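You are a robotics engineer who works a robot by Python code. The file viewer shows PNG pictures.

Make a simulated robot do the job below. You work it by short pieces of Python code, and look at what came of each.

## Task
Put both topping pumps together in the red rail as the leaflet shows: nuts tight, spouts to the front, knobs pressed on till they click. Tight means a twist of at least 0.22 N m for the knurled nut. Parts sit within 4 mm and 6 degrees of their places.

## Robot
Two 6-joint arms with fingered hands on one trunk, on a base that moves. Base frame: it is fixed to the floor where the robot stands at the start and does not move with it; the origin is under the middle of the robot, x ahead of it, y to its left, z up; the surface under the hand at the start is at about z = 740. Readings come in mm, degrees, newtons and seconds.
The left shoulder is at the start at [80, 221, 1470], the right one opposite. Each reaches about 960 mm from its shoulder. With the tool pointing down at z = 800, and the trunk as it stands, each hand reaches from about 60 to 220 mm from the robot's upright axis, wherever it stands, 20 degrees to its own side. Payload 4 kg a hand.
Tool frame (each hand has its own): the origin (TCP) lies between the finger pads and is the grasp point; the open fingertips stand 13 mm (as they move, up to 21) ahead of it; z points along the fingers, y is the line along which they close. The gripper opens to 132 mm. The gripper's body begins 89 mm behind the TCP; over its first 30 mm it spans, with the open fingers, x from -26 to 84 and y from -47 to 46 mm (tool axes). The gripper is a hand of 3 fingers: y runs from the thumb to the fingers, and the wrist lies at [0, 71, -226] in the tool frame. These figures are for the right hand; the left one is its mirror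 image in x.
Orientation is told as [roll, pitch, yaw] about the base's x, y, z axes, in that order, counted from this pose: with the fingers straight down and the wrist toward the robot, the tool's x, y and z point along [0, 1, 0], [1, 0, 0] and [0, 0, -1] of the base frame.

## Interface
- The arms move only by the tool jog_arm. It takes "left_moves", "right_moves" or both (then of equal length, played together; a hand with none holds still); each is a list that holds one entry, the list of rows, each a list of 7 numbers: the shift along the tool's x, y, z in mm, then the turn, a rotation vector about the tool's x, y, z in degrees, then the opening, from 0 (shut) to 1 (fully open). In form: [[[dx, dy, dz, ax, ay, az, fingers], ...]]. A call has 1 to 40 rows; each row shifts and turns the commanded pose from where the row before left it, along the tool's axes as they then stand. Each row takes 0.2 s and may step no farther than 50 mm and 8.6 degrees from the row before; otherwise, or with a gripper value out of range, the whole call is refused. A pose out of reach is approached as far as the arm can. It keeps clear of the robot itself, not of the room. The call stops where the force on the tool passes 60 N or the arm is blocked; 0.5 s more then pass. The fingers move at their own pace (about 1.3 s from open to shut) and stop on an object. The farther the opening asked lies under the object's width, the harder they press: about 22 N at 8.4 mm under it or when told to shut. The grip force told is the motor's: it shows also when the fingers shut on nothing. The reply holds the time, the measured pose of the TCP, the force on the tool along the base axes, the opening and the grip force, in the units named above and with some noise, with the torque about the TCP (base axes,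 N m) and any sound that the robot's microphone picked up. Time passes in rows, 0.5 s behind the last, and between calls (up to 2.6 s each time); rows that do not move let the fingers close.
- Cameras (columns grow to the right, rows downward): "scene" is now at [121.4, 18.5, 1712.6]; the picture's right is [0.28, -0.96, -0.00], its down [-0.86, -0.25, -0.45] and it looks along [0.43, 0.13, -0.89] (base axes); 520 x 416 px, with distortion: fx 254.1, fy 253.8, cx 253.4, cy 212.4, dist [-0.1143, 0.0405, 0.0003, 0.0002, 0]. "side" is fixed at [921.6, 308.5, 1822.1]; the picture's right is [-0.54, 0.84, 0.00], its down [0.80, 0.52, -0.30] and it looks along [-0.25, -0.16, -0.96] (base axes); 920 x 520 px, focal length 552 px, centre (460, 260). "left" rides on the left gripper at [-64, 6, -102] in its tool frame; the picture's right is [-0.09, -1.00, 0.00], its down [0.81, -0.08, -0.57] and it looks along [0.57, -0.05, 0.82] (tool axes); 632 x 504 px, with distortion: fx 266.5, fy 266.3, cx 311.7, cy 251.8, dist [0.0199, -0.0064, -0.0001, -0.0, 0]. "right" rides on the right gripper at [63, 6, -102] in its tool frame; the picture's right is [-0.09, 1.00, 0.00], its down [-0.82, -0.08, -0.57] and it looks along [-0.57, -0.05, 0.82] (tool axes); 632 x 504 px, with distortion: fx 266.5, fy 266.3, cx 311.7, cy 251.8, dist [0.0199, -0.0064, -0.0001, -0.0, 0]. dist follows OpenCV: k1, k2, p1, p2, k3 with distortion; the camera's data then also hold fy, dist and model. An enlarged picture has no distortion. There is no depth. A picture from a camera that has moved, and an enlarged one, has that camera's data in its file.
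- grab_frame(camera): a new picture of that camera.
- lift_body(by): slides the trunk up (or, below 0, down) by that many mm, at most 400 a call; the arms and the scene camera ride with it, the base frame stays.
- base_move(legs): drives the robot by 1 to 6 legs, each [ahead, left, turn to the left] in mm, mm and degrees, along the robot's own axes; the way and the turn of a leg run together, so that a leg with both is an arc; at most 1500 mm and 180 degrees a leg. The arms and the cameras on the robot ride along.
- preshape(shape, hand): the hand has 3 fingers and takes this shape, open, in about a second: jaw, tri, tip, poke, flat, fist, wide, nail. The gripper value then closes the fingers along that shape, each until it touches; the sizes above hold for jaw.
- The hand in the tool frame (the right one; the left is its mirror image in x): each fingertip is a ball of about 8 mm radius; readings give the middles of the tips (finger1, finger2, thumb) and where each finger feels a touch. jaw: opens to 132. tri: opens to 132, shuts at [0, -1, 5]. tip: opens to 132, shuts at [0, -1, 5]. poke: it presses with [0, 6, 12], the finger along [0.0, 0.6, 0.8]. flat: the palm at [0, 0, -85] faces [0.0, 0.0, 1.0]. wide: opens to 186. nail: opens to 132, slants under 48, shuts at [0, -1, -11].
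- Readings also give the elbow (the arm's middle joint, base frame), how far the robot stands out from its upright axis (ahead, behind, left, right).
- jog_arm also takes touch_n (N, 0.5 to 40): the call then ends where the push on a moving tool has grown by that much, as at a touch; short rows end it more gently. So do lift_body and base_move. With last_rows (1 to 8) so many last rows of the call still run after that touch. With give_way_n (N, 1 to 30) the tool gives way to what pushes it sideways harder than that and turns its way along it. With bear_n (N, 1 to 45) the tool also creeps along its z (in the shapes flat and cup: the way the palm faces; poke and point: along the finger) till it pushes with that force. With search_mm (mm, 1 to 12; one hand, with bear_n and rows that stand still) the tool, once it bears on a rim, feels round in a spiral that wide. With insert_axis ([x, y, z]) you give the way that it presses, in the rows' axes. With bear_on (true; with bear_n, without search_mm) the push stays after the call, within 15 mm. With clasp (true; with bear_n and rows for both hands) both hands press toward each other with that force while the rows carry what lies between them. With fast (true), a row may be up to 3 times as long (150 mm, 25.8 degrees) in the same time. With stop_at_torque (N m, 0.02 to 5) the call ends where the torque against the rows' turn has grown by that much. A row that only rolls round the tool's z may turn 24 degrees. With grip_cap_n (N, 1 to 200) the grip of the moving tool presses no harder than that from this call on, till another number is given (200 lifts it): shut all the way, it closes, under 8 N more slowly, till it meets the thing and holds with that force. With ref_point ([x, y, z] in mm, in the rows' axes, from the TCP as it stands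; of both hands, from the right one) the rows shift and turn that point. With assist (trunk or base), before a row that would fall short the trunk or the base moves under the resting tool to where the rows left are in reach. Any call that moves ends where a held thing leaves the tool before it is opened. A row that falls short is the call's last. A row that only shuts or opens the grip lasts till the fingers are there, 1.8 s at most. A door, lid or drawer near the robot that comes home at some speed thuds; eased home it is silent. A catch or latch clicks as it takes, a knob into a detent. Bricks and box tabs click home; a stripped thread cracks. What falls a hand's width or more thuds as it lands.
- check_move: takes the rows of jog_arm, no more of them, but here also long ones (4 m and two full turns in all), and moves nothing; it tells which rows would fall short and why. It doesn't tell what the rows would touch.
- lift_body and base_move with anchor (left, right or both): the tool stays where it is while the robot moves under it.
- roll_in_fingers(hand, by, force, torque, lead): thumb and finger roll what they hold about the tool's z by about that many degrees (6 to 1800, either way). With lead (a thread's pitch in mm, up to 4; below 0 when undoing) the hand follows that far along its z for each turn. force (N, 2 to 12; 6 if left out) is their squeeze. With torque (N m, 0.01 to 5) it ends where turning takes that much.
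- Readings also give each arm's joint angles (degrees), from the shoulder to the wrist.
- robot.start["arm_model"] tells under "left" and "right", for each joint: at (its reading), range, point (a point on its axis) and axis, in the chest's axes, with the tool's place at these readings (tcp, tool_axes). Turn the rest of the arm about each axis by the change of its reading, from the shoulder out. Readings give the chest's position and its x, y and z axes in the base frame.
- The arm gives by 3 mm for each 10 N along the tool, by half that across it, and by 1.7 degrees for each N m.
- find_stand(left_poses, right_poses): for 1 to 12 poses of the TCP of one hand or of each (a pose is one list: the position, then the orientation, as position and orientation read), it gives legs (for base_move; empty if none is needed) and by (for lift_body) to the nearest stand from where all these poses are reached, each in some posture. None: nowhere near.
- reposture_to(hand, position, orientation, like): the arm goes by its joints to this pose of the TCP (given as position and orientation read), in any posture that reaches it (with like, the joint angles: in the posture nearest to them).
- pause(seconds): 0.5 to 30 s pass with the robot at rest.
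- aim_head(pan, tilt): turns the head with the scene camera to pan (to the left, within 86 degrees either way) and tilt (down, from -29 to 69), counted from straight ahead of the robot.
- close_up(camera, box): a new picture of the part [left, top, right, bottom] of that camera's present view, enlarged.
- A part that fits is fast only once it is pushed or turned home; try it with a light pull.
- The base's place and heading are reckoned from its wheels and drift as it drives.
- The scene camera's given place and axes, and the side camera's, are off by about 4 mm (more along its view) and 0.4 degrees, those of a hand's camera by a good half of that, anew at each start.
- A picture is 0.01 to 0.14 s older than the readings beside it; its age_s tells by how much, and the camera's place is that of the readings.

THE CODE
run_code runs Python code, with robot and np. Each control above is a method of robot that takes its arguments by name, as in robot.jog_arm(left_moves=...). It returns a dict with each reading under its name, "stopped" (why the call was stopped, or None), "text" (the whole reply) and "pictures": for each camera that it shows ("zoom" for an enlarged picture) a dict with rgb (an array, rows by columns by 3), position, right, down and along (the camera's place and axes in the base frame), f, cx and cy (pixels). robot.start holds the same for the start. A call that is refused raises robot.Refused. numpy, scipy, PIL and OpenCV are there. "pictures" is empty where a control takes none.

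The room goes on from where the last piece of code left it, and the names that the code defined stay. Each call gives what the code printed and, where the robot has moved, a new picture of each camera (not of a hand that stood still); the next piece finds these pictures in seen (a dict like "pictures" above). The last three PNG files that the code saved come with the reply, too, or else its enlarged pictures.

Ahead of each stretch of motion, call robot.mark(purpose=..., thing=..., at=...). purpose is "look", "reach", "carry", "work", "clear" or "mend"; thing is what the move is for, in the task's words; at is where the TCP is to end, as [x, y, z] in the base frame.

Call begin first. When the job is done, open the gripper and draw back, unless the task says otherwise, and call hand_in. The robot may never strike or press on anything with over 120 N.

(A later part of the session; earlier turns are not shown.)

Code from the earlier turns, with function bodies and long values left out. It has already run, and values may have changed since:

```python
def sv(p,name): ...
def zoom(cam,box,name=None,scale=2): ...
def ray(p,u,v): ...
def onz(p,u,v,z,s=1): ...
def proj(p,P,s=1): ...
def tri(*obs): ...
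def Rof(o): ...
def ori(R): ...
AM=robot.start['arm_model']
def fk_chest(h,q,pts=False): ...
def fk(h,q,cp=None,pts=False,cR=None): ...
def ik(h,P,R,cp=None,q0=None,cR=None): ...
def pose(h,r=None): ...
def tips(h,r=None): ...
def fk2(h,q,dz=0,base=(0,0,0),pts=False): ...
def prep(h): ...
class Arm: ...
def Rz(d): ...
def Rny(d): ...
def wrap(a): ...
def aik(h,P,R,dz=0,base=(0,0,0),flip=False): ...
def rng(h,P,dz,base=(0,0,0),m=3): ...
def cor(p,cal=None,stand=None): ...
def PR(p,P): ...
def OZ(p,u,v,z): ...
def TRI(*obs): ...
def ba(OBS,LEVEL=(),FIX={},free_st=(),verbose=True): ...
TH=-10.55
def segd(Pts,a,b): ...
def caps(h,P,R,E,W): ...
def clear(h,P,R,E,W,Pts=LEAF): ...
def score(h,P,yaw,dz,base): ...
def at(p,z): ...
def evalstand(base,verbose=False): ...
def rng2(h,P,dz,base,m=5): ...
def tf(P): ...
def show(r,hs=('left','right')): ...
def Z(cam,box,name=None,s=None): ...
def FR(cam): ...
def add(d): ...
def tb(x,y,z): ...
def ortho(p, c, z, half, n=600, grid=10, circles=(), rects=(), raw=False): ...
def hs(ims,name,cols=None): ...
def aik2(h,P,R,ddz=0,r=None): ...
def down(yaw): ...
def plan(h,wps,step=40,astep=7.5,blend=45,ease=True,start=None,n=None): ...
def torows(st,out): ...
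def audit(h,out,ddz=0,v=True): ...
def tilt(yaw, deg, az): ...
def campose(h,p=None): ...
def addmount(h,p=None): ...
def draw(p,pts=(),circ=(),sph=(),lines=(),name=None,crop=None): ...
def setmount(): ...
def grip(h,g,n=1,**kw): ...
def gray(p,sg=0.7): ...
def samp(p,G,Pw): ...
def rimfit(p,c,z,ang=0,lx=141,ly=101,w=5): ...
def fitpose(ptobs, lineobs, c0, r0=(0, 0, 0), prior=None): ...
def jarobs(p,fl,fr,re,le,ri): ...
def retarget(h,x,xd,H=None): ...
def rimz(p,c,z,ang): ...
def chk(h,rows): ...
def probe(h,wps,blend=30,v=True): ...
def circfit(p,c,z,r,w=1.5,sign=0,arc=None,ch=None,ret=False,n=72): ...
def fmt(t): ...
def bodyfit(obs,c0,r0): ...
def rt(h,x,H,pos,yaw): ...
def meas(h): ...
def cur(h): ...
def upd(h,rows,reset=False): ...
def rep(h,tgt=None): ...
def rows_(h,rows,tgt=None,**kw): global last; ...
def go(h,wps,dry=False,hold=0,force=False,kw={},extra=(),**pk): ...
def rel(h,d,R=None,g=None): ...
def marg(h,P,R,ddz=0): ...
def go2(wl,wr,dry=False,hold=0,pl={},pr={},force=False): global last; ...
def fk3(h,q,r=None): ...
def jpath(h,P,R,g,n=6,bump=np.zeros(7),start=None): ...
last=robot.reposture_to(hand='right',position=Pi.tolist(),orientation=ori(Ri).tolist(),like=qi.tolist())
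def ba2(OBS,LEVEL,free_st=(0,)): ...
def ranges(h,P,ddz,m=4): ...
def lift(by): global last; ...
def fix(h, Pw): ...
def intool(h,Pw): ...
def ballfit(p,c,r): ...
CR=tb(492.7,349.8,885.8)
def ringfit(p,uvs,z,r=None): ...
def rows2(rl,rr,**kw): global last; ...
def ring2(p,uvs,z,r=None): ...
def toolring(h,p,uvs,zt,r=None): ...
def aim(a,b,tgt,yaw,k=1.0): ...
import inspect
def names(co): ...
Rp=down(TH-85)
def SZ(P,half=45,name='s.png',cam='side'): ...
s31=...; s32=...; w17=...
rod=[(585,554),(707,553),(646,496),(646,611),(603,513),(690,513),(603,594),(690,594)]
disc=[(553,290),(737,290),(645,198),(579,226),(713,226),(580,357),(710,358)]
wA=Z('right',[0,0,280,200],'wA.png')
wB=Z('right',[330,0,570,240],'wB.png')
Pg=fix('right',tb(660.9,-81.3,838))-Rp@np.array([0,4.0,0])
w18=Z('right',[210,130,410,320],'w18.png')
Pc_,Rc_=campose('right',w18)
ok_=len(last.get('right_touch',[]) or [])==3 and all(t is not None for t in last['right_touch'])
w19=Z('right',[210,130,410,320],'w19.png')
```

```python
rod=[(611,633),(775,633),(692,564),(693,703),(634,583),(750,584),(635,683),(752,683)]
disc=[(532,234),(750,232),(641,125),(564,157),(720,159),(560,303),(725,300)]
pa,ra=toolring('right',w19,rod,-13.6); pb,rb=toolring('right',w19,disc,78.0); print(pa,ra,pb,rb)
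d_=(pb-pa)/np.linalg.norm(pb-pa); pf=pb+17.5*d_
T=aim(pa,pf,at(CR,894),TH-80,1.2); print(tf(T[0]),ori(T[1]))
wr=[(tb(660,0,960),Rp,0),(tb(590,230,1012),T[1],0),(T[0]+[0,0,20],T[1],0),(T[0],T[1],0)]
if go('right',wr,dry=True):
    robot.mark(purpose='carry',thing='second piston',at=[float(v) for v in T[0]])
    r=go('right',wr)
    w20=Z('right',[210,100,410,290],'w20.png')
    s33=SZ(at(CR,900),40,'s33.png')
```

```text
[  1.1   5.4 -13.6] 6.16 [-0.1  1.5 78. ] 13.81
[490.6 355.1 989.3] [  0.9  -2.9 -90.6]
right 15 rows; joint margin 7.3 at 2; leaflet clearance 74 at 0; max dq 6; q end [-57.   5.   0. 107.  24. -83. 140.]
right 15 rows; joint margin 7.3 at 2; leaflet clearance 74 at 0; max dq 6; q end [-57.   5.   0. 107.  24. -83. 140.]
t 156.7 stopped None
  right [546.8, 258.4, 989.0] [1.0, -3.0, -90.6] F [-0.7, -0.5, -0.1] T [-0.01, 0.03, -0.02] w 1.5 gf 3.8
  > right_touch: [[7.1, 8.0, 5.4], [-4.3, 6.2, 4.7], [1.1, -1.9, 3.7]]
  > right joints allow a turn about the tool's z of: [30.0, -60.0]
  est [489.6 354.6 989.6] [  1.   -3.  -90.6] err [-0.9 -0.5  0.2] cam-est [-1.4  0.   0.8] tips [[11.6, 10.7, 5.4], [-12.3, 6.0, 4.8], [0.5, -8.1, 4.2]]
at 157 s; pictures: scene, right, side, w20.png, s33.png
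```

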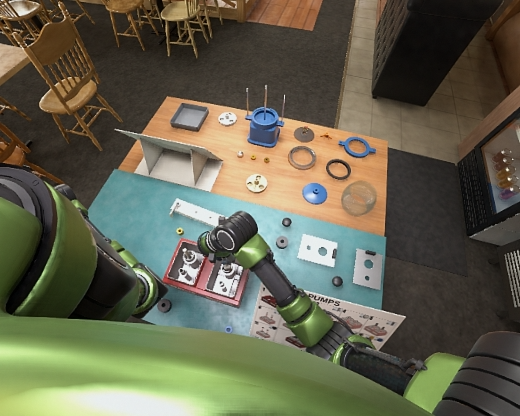

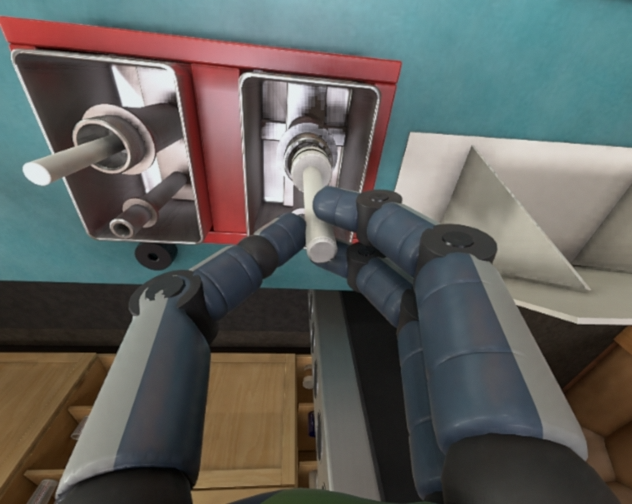

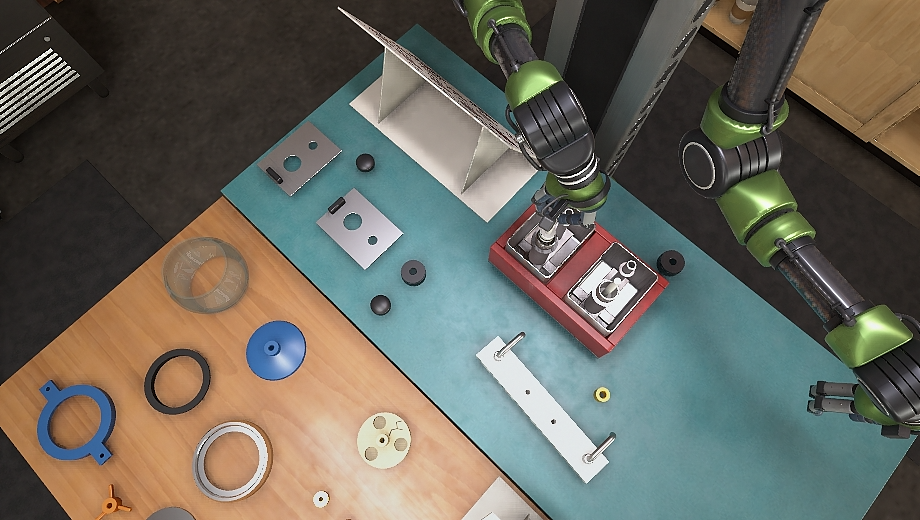

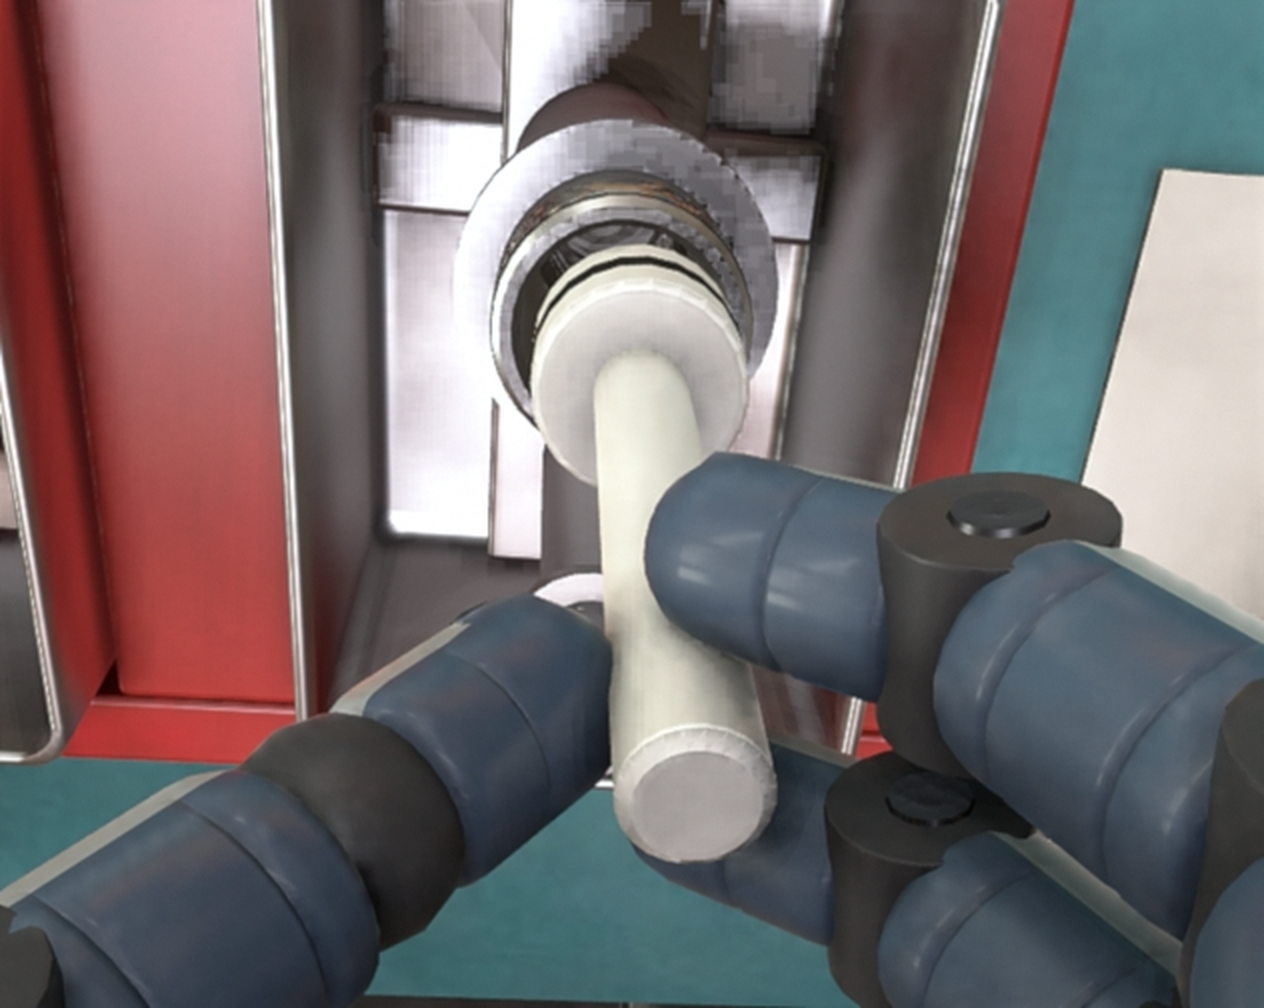

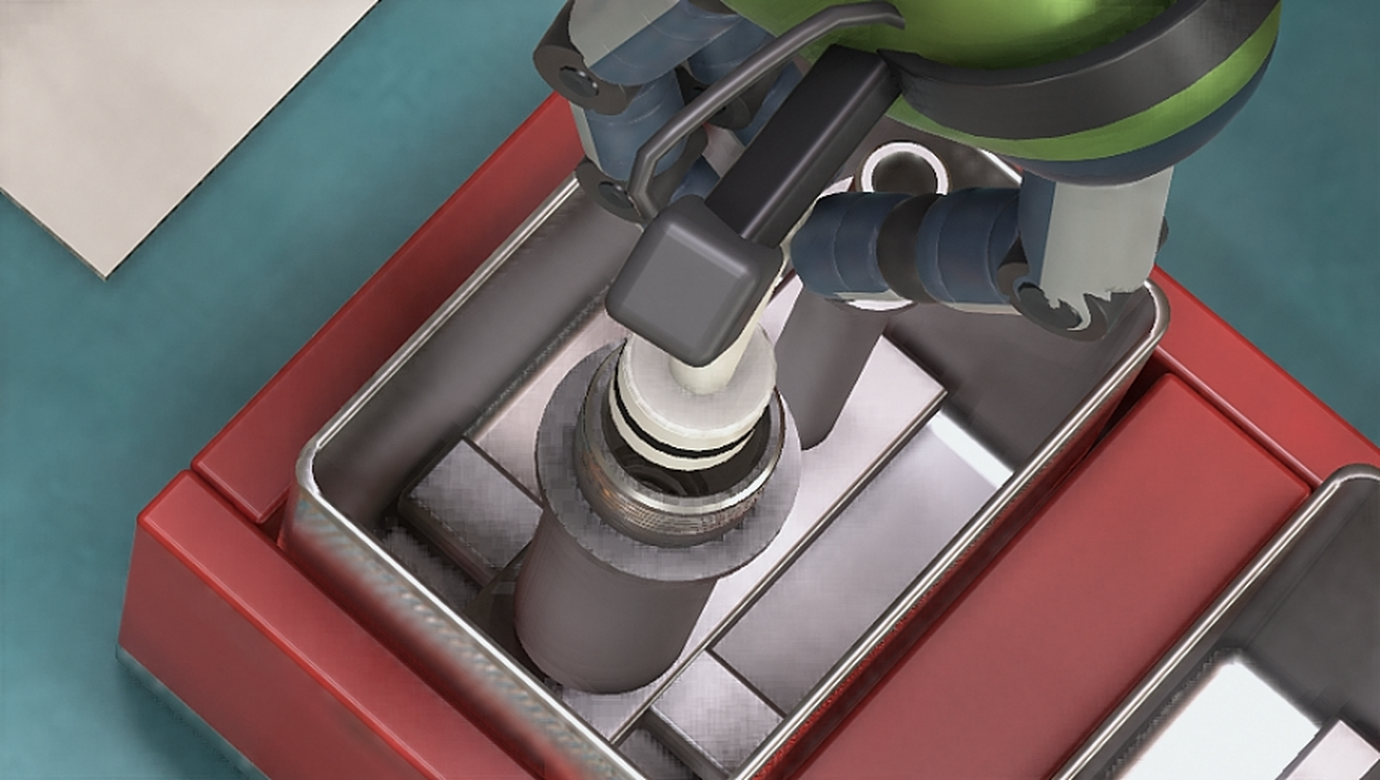

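```python
rod=[(613,792),(777,792),(694,723),(695,862),(636,742),(752,743),(637,842),(754,842)]
disc=[(531,388),(749,386),(640,278),(563,311),(719,312),(559,457),(724,452)]
pa,ra=toolring('right',w20,rod,-13.6); pb,rb=toolring('right',w20,disc,78.0); print(pa,ra,pb,rb)
Pc_,Rc_=campose('right',w20); d_=(pb-pa)/np.linalg.norm(pb-pa); pf=pb+17.5*d_
print(tf(Pc_+Rc_@pa),tf(Pc_+Rc_@pb),tf(Pc_+Rc_@pf))
cc=[(*tf(CR)[:2],15.6),(*tf(CR)[:2],18)]; zd=tf(Pc_+Rc_@pb)[2]
hs([ortho(w20,tf(CR),885.8,30,circles=cc),ortho(s33,tf(CR),885.8,30,circles=cc),ortho(w20,tf(CR),zd,30,circles=[(*tf(CR)[:2],14)]),ortho(s33,tf(CR),zd,30,circles=[(*tf(CR)[:2],14)])],'d2.png',2)
```

```text
[  1.1   5.5 -13.6] 6.14 [ 0.6  1.4 78. ] 13.73
[ 490.   350.  1004.2] [491.1 349.6 912.5] [491.3 349.5 895. ]
at 157 s; pictures: d2.png
```

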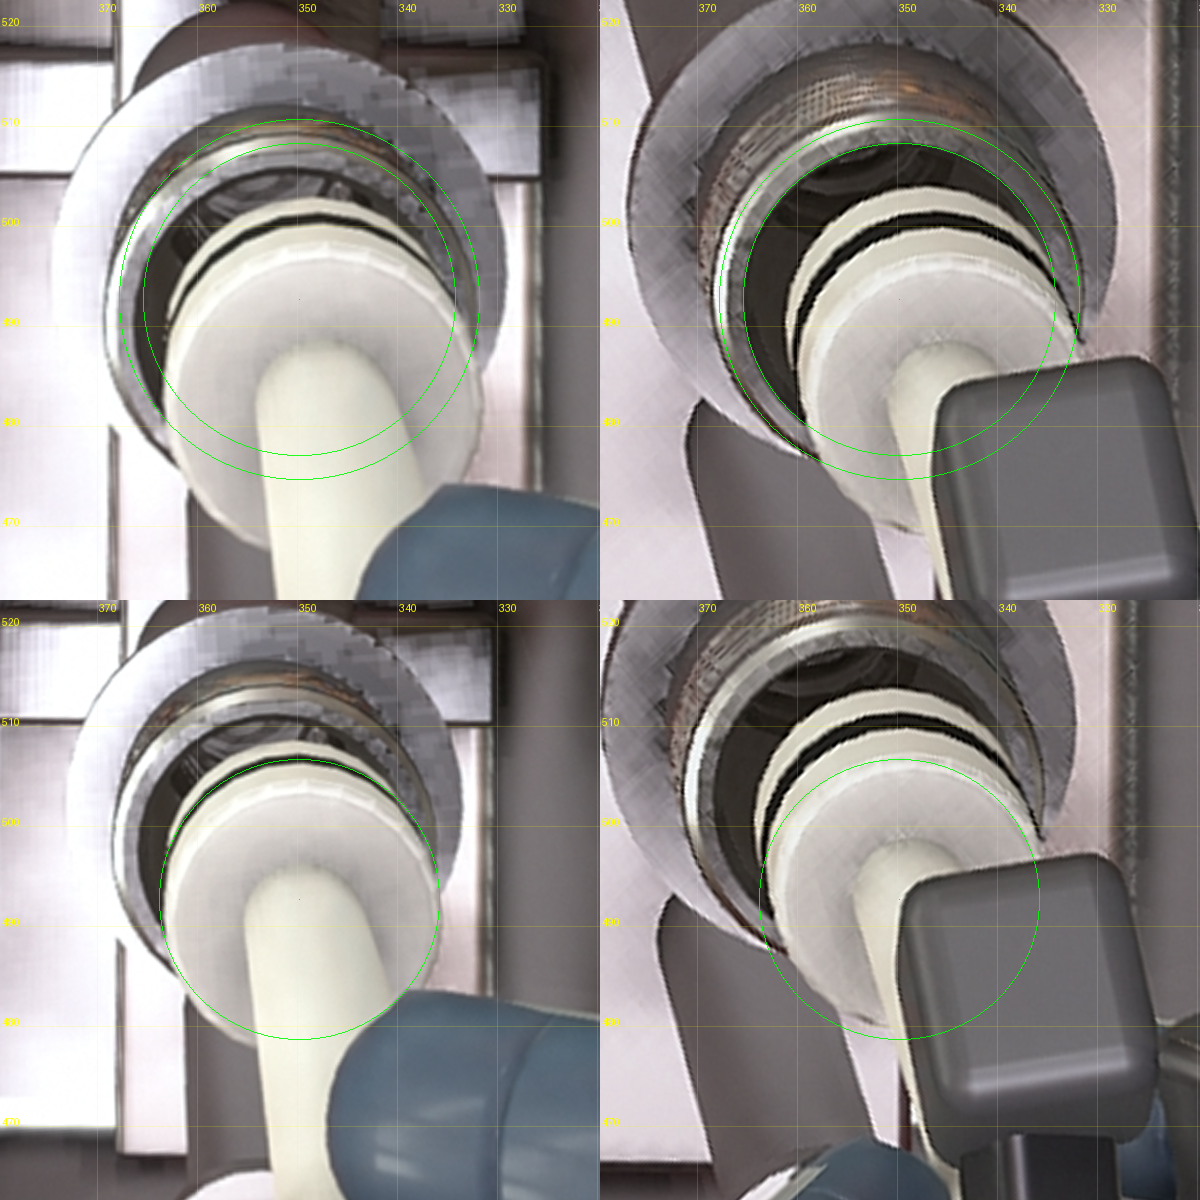

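```python
T=aim(pa,pf,tb(491.0,351.0,890),TH-80,1.0); 
Pe,Re=cur('right'); T=(T[0]-(Pc_-Pe),T[1]); print(tf(Pe),tf(T[0]),ori(T[1]))
robot.mark(purpose='carry',thing='second piston',at=[float(v) for v in T[0]-[0,0,56]])
r=go('right',[(T[0],T[1],0),(T[0]-[0,0,59],T[1],0)],step=8,blend=.5,kw=dict(touch_n=2))
w21=Z('right',[210,100,410,290],'w21.png')
```

```text
[489.6 354.6 989.6] [490.5 355.6 984.6] [  0.3  -2.6 -90.6]
right 10 rows; joint margin 32.2 at 0; leaflet clearance 91 at 6; max dq 1; q end [-57.   3.   0.  98.  25. -73. 136.]
t 160.1 stopped stopped in row 10 (right hand): the force on the tool changed by as much as was asked; the commanded pose now lies on the row's line, as far along as the tool got
  right [548.6, 259.9, 927.8] [0.2, -2.4, -90.5] F [0.4, -0.5, -0.1] T [-0.04, -0.04, 0.02] w 2.3 gf 3.8
  > right_touch: [[5.8, 7.5, 5.1], [-4.8, 4.9, 4.1], [1.1, -0.2, 3.4]]
  > right joints allow a turn about the tool's z of: [30.0, -70.0]
  > stopped in row 10 (right hand): the force on the tool changed by as much as was asked; the commanded pose now lies on the row's line, as far along as the tool got
  est [491.  356.2 927.7] [  0.2  -2.4 -90.6] err [0.5 0.6 2.1] cam-est [-0.7  0.2 -0.1] tips [[11.6, 10.7, 5.4], [-11.4, 6.1, 3.6], [-0.5, -8.5, 2.3]]
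at 160 s; pictures: scene, right, side, w21.png
```

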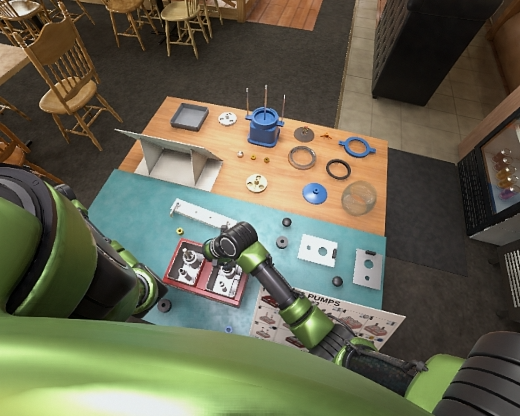

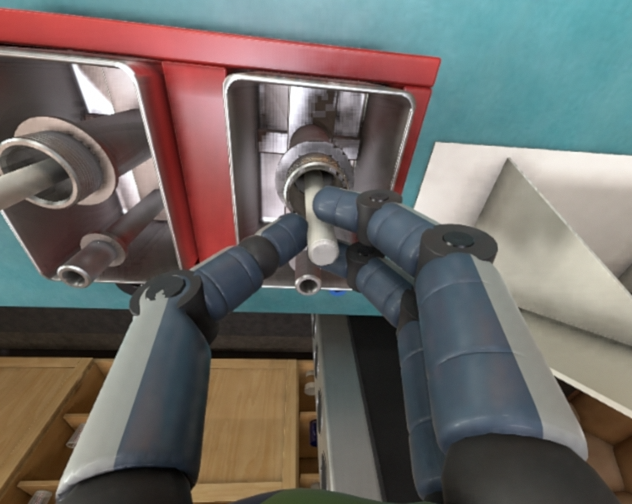

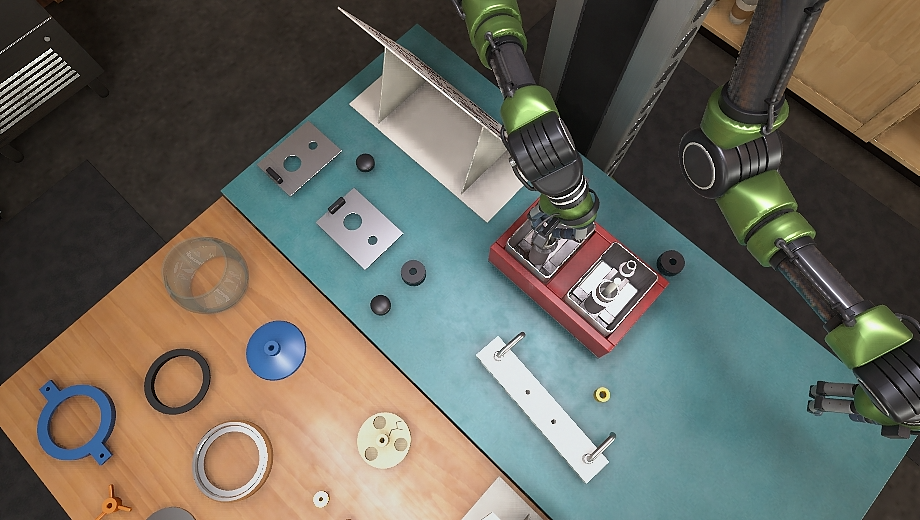

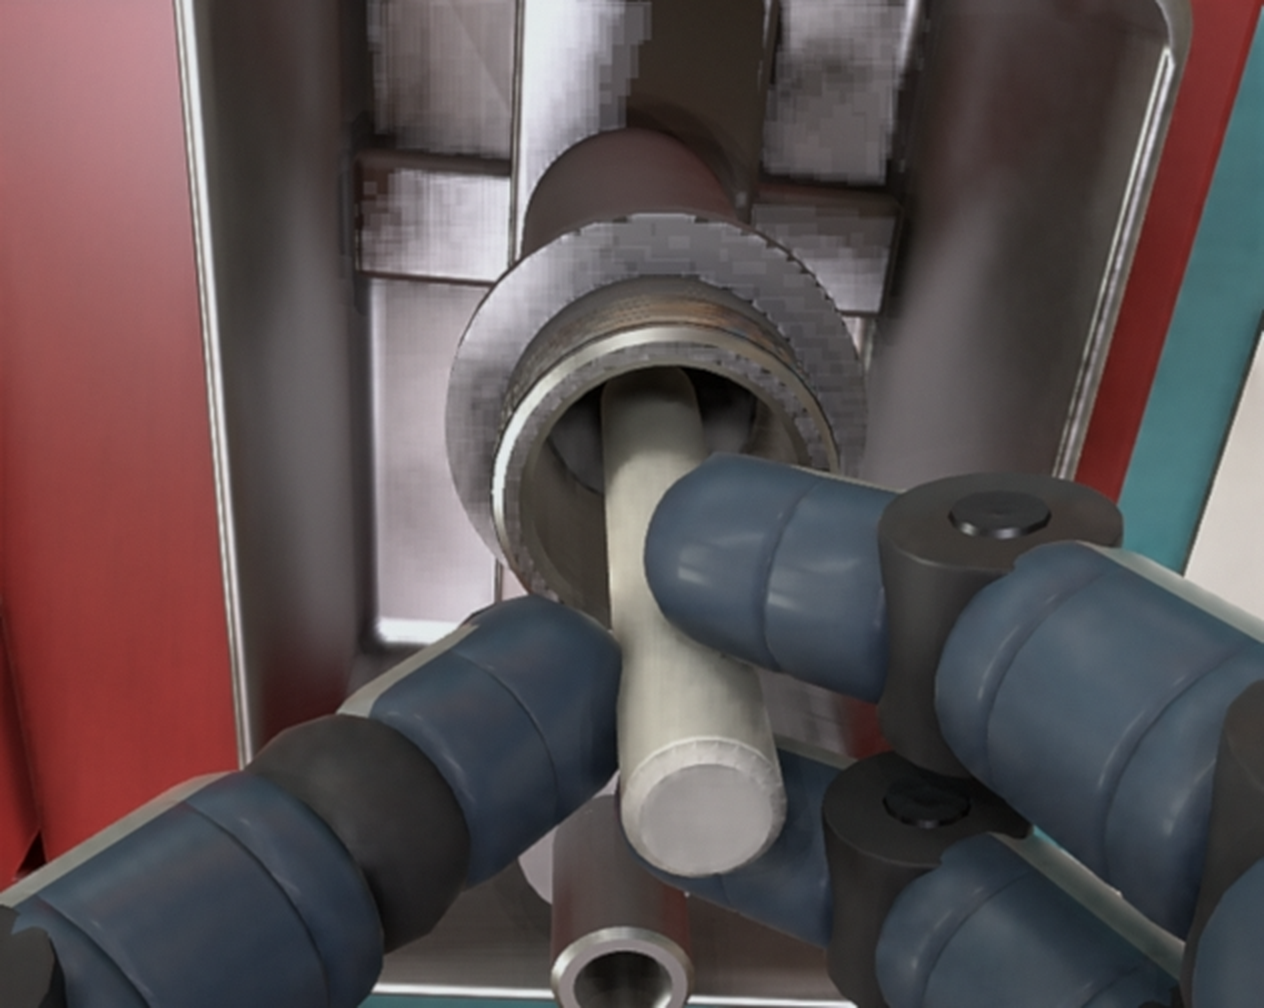

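```python
for nm,p_,uv in (('A',wA,[(47,82),(1106,88),(1181,841),(405,837)]),('B',wB,[(315,76),(1032,78),(227,937)])):
    print(nm,[tf(OZ(p_,u,v,751.2))[:2] for u,v in uv])
print('A holes',circfit(wA,(692,17),751.2,19,2.5),circfit(wA,(692.5,77),751.2,10,2.5))
print('B hole',circfit(wB,(688.5,-174),751.2,19,2.5))
for ddz in (60,0,-40,-80):
    print(ddz,'A',ranges('right',(692,37,757),ddz),'A up',ranges('right',(692,37,900),ddz),'B',ranges('right',(668,-174,757),ddz),'B up',ranges('right',(668,-174,900),ddz))
    print('   R hi',ranges('right',(474,350,965),ddz),'R',ranges('right',(474,350,873),ddz),'L hi',ranges('right',(474,494,965),ddz),'L',ranges('right',(474,494,873),ddz))
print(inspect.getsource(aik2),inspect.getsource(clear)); print(AM['right'] if 'right' in AM else AM)
```

```text
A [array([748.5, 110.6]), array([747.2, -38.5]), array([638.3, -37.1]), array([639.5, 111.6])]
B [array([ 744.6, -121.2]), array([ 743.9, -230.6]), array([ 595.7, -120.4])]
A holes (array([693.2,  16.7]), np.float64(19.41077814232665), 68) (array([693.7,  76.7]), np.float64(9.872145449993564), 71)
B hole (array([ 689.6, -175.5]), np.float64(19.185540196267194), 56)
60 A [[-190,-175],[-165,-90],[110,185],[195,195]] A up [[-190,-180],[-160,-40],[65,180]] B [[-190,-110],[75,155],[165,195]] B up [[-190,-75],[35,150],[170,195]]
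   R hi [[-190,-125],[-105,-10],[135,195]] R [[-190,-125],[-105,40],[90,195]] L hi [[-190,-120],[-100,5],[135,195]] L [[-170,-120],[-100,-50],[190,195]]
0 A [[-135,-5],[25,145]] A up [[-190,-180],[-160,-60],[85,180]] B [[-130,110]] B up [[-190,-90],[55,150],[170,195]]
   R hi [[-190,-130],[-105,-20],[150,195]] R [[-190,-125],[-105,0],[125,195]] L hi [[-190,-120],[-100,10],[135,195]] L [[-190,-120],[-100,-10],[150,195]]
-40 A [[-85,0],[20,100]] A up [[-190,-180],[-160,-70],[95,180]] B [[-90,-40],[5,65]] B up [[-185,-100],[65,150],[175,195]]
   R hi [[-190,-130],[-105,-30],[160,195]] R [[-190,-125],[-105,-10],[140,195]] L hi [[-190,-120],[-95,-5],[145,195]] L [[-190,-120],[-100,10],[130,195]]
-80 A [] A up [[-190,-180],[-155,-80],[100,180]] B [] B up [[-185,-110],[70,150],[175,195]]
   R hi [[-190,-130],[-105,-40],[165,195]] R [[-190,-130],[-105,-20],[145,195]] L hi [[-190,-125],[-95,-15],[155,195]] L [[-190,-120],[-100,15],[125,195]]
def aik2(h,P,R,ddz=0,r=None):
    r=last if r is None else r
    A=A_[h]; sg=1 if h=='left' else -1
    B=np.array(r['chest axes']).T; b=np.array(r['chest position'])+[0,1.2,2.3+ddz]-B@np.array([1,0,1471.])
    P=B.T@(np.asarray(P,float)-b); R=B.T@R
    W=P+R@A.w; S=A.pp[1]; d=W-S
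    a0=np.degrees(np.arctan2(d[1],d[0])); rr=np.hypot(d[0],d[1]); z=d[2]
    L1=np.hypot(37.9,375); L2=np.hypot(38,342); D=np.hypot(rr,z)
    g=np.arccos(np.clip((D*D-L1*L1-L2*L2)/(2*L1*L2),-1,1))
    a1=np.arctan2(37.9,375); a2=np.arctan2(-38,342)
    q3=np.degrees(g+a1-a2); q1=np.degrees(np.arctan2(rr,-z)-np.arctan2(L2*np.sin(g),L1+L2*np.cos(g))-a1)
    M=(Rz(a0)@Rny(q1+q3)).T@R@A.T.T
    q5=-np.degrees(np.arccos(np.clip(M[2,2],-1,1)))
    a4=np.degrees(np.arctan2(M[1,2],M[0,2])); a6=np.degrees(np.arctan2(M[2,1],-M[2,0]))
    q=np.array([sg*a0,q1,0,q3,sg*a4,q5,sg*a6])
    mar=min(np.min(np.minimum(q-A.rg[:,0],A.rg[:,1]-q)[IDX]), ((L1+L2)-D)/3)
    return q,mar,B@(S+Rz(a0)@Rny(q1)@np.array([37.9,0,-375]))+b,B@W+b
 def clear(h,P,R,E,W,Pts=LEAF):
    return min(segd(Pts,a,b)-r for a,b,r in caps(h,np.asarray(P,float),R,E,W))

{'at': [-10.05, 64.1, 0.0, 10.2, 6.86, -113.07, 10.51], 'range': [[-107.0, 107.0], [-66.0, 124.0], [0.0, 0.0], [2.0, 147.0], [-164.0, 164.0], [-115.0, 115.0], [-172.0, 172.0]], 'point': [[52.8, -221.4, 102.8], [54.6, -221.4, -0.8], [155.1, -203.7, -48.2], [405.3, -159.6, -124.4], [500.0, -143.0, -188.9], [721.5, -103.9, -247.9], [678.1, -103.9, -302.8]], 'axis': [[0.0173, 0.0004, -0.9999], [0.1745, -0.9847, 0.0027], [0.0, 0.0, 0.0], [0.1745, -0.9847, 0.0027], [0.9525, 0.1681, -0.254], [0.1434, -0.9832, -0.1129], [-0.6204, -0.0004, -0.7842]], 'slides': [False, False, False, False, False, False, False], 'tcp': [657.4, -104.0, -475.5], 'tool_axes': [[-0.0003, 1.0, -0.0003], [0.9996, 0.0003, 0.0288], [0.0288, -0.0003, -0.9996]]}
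at 160 s; pictures: none, as the robot has not moved
```

```python
Pa,Ra=cur('right')
RB=down(TH-90.3); HB=tb(669.5,-175,790)
wp=[(at(Pa,985),Ra,.3),(tb(610,240,950),RB,.5),(tb(668,-40,835),RB,.9),(at(HB,800),RB,.97),(HB,RB,.97)]
if go('right',wp,dry=True,step=45,blend=28):
    robot.mark(purpose='clear',thing='second piston',at=[float(v) for v in at(Pa,985)])
    grip('right',.25)
    robot.mark(purpose='reach',thing='lid',at=[float(v) for v in HB])
    r=go('right',wp,step=45,blend=28)
    w22=Z('right',[100,20,530,360],'w22.png')
    s34=SZ(tb(670,-175,760),55,'s34.png')
```

```text
right 17 rows; joint margin 18.6 at 15; leaflet clearance 50 at 13; max dq 6; q end [ 28.  12.   0.  62.  35. -95.  59.]
t 161.3 stopped None
  right [548.4, 259.8, 928.2] [0.2, -2.4, -90.5] F [-0.3, -0.1, 0.2] T [0.02, 0.0, 0.01] w 34.1 gf 0.0
  > right joints allow a turn about the tool's z of: [30.0, -70.0]
  est [491.  356.1 927.8] [  0.2  -2.4 -90.6]  cam-est [-0.8  0.1  0.2] tips [[11.4, 24.7, 4.5], [-11.6, 24.7, 4.5], [0.7, -26.3, 3.7]]
right 17 rows; joint margin 18.7 at 15; leaflet clearance 50 at 13; max dq 6; q end [ 28.  13.   0.  62.  35. -95.  59.]
t 165.3 stopped None
  right [628.0, -295.4, 791.7] [0.0, 0.2, -100.7] F [0.2, -0.9, -0.2] T [0.0, -0.03, 0.01] w 128.9 gf 0.1
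  > right joints allow a turn about the tool's z of: [100.0, -240.0]
  est [ 670.2 -174.8  791.4] [   0.     0.1 -100.8] err [0.7 0.2 1.4] cam-est [-0.6  0.9  0.9] tips [[12.3, 71.5, 4.6], [-11.3, 71.8, 6.6], [-0.2, -73.1, 4.0]]
at 165 s; pictures: scene, right, side, w22.png, s34.png
```

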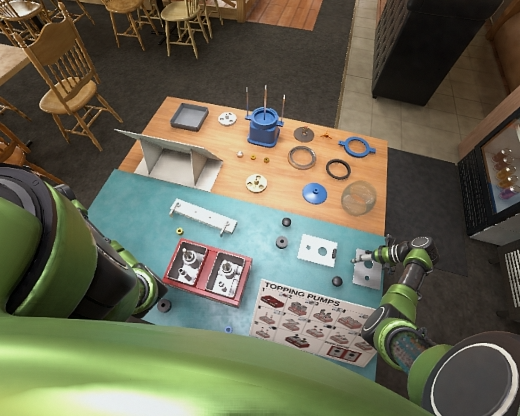

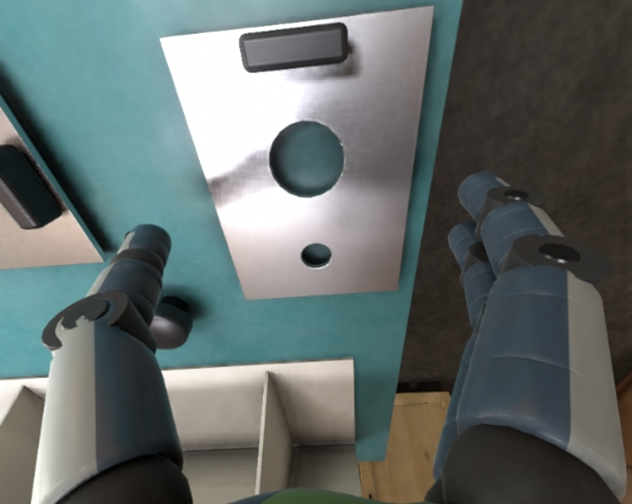

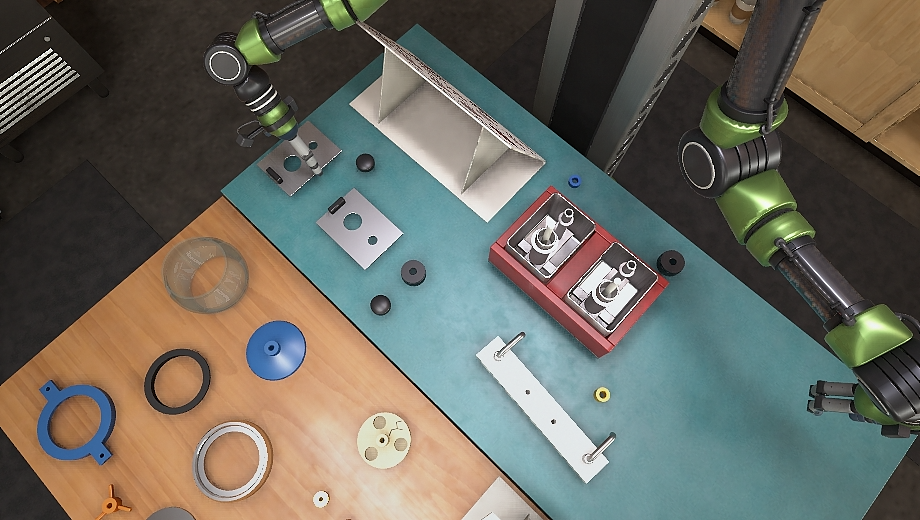

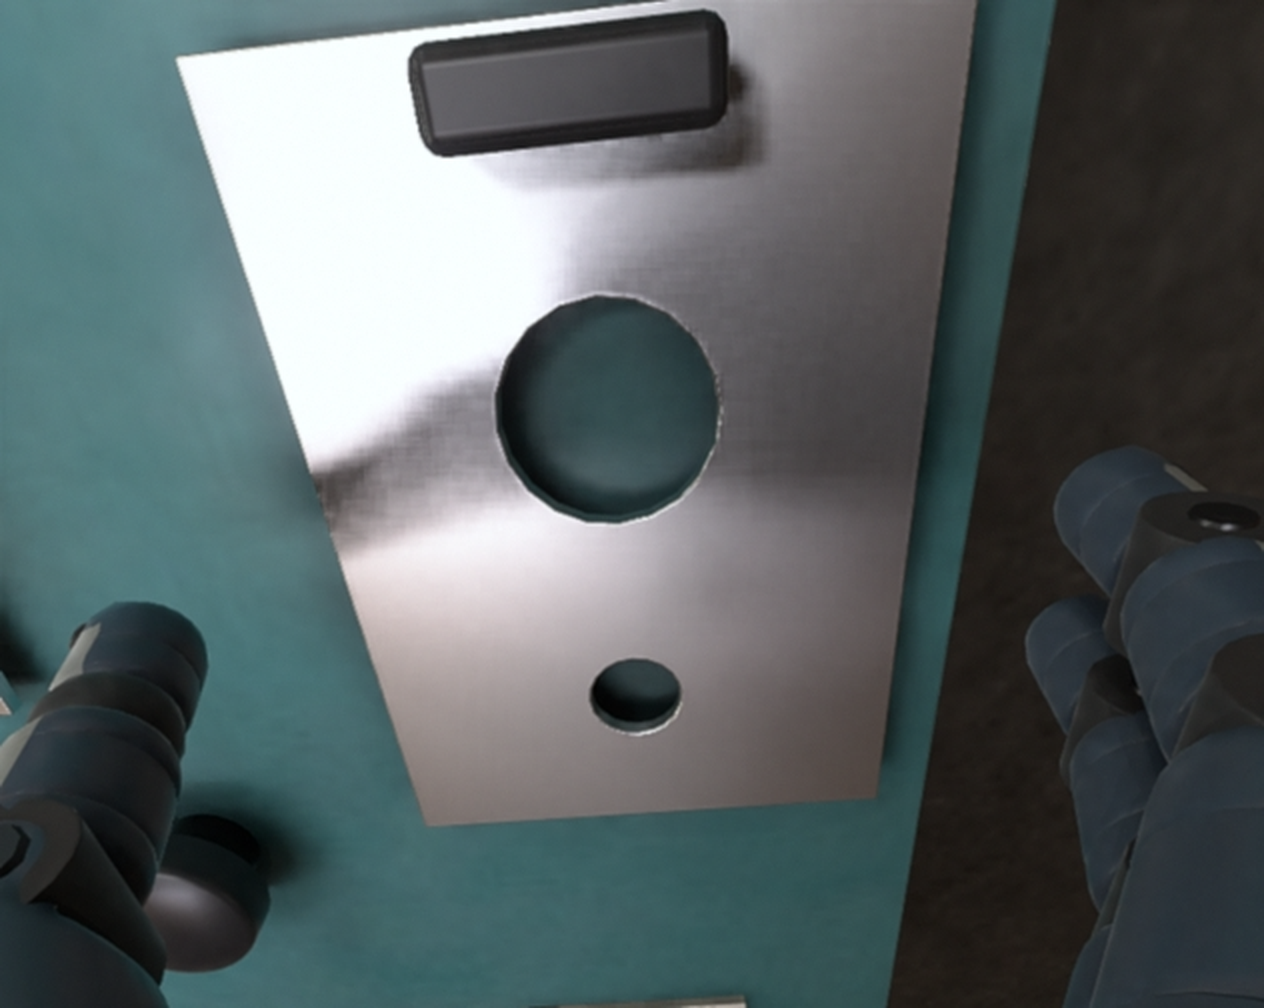

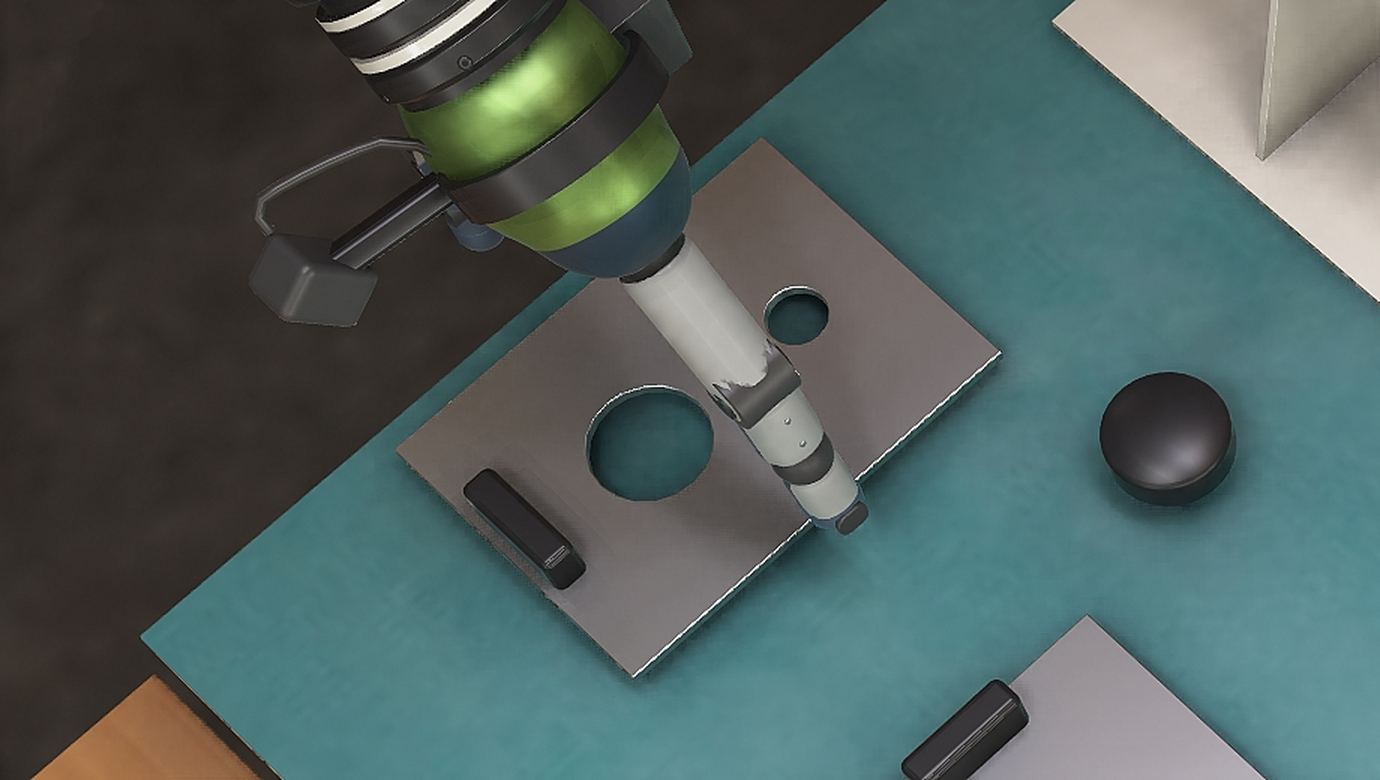

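```python
for a1,a2 in (((177,58),(634,677)),((427,826),(1001,352)),((878,798),(762,138))):
    q_=TRI((w22,*a1),(s34,*a2)); print(tf(q_[0]),q_[1])
print(tf(OZ(s34,397,451,751.2)))
for z_ in (749,751.2,753):
    print(z_,circfit(w22,(689.6,-175.5),z_,19.3,2.5),circfit(w22,(629.6,-175.2),z_,9.9,2.5),[tf(OZ(w22,u,v,z_))[:2] for u,v in ((177,58),(427,826),(878,798))])
print('table edge',tf(OZ(w22,1000,330,742)),tf(OZ(w22,935,710,742)))
```

```text
[ 744.  -120.7  753.1] [0.1, 0.1]
[ 595.3 -120.2  752.9] [0.3, 0.3]
[ 595.1 -229.1  753.3] [0.1, 0.1]
[ 743.4 -230.5  751.2]
749 (array([ 688.4, -174.3]), np.float64(19.85722210859846), 71) (array([ 627.1, -174.1]), np.float64(10.031044067138131), 65) [array([ 744.5, -118.9]), array([ 591.9, -118.3]), array([ 590.9, -230.5])]
751.2 (array([ 689.1, -174.4]), np.float64(19.55014600653515), 71) (array([ 628.7, -174.2]), np.float64(9.881515029530043), 65) [array([ 744.3, -119.8]), array([ 594. , -119.3]), array([ 593.1, -229.8])]
753 (array([ 689.6, -174.5]), np.float64(19.30001244011215), 71) (array([ 630. , -174.3]), np.float64(9.756219924842341), 66) [array([ 744.1, -120.6]), array([ 595.7, -120.1]), array([ 594.8, -229.1])]
table edge [ 695.1 -244.4  742. ] [ 611.4 -243.8  742. ]
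at 165 s; pictures: none, as the robot has not moved
```

```python
Pg=fix('right',tb(670.2,-174.7,753))-RB@np.array([0,-.3,0])
robot.mark(purpose='reach',thing='lid',at=[float(v) for v in at(Pg,756)])
r=go('right',[(at(Pg,775),RB,.94),(Pg,RB,.92)],step=8,blend=5,kw=dict(touch_n=2))
w23=Z('right',[20,0,612,470],'w23.png')
s35=SZ(tb(670,-150,760),40,'s35.png')
```

```text
right 7 rows; joint margin 13.1 at 6; leaflet clearance 49 at 4; max dq 2; q end [ 28.  16.   0.  50.  35. -88.  55.]
t 167.5 stopped None
  right [627.2, -298.0, 752.9] [0.0, 0.1, -100.7] F [0.3, 0.2, 0.6] T [-0.04, -0.02, 0.01] w 120.8 gf 0.1
  > right_touch: [[11.3, 69.5, 13.3], [-12.0, 68.9, 13.7], -]
  > right joints allow a turn about the tool's z of: [100.0, -240.0]
  est [ 670.7 -176.2  752.2] [  -0.     0.  -100.8] err [-0.1 -0.4  0.1] cam-est [-0.8  0.1 -0.3] tips [[12.1, 68.8, 4.9], [-11.9, 69.6, 5.0], [0.2, -70.3, 4.2]]
at 168 s; pictures: scene, right, side, w23.png, s35.png
```

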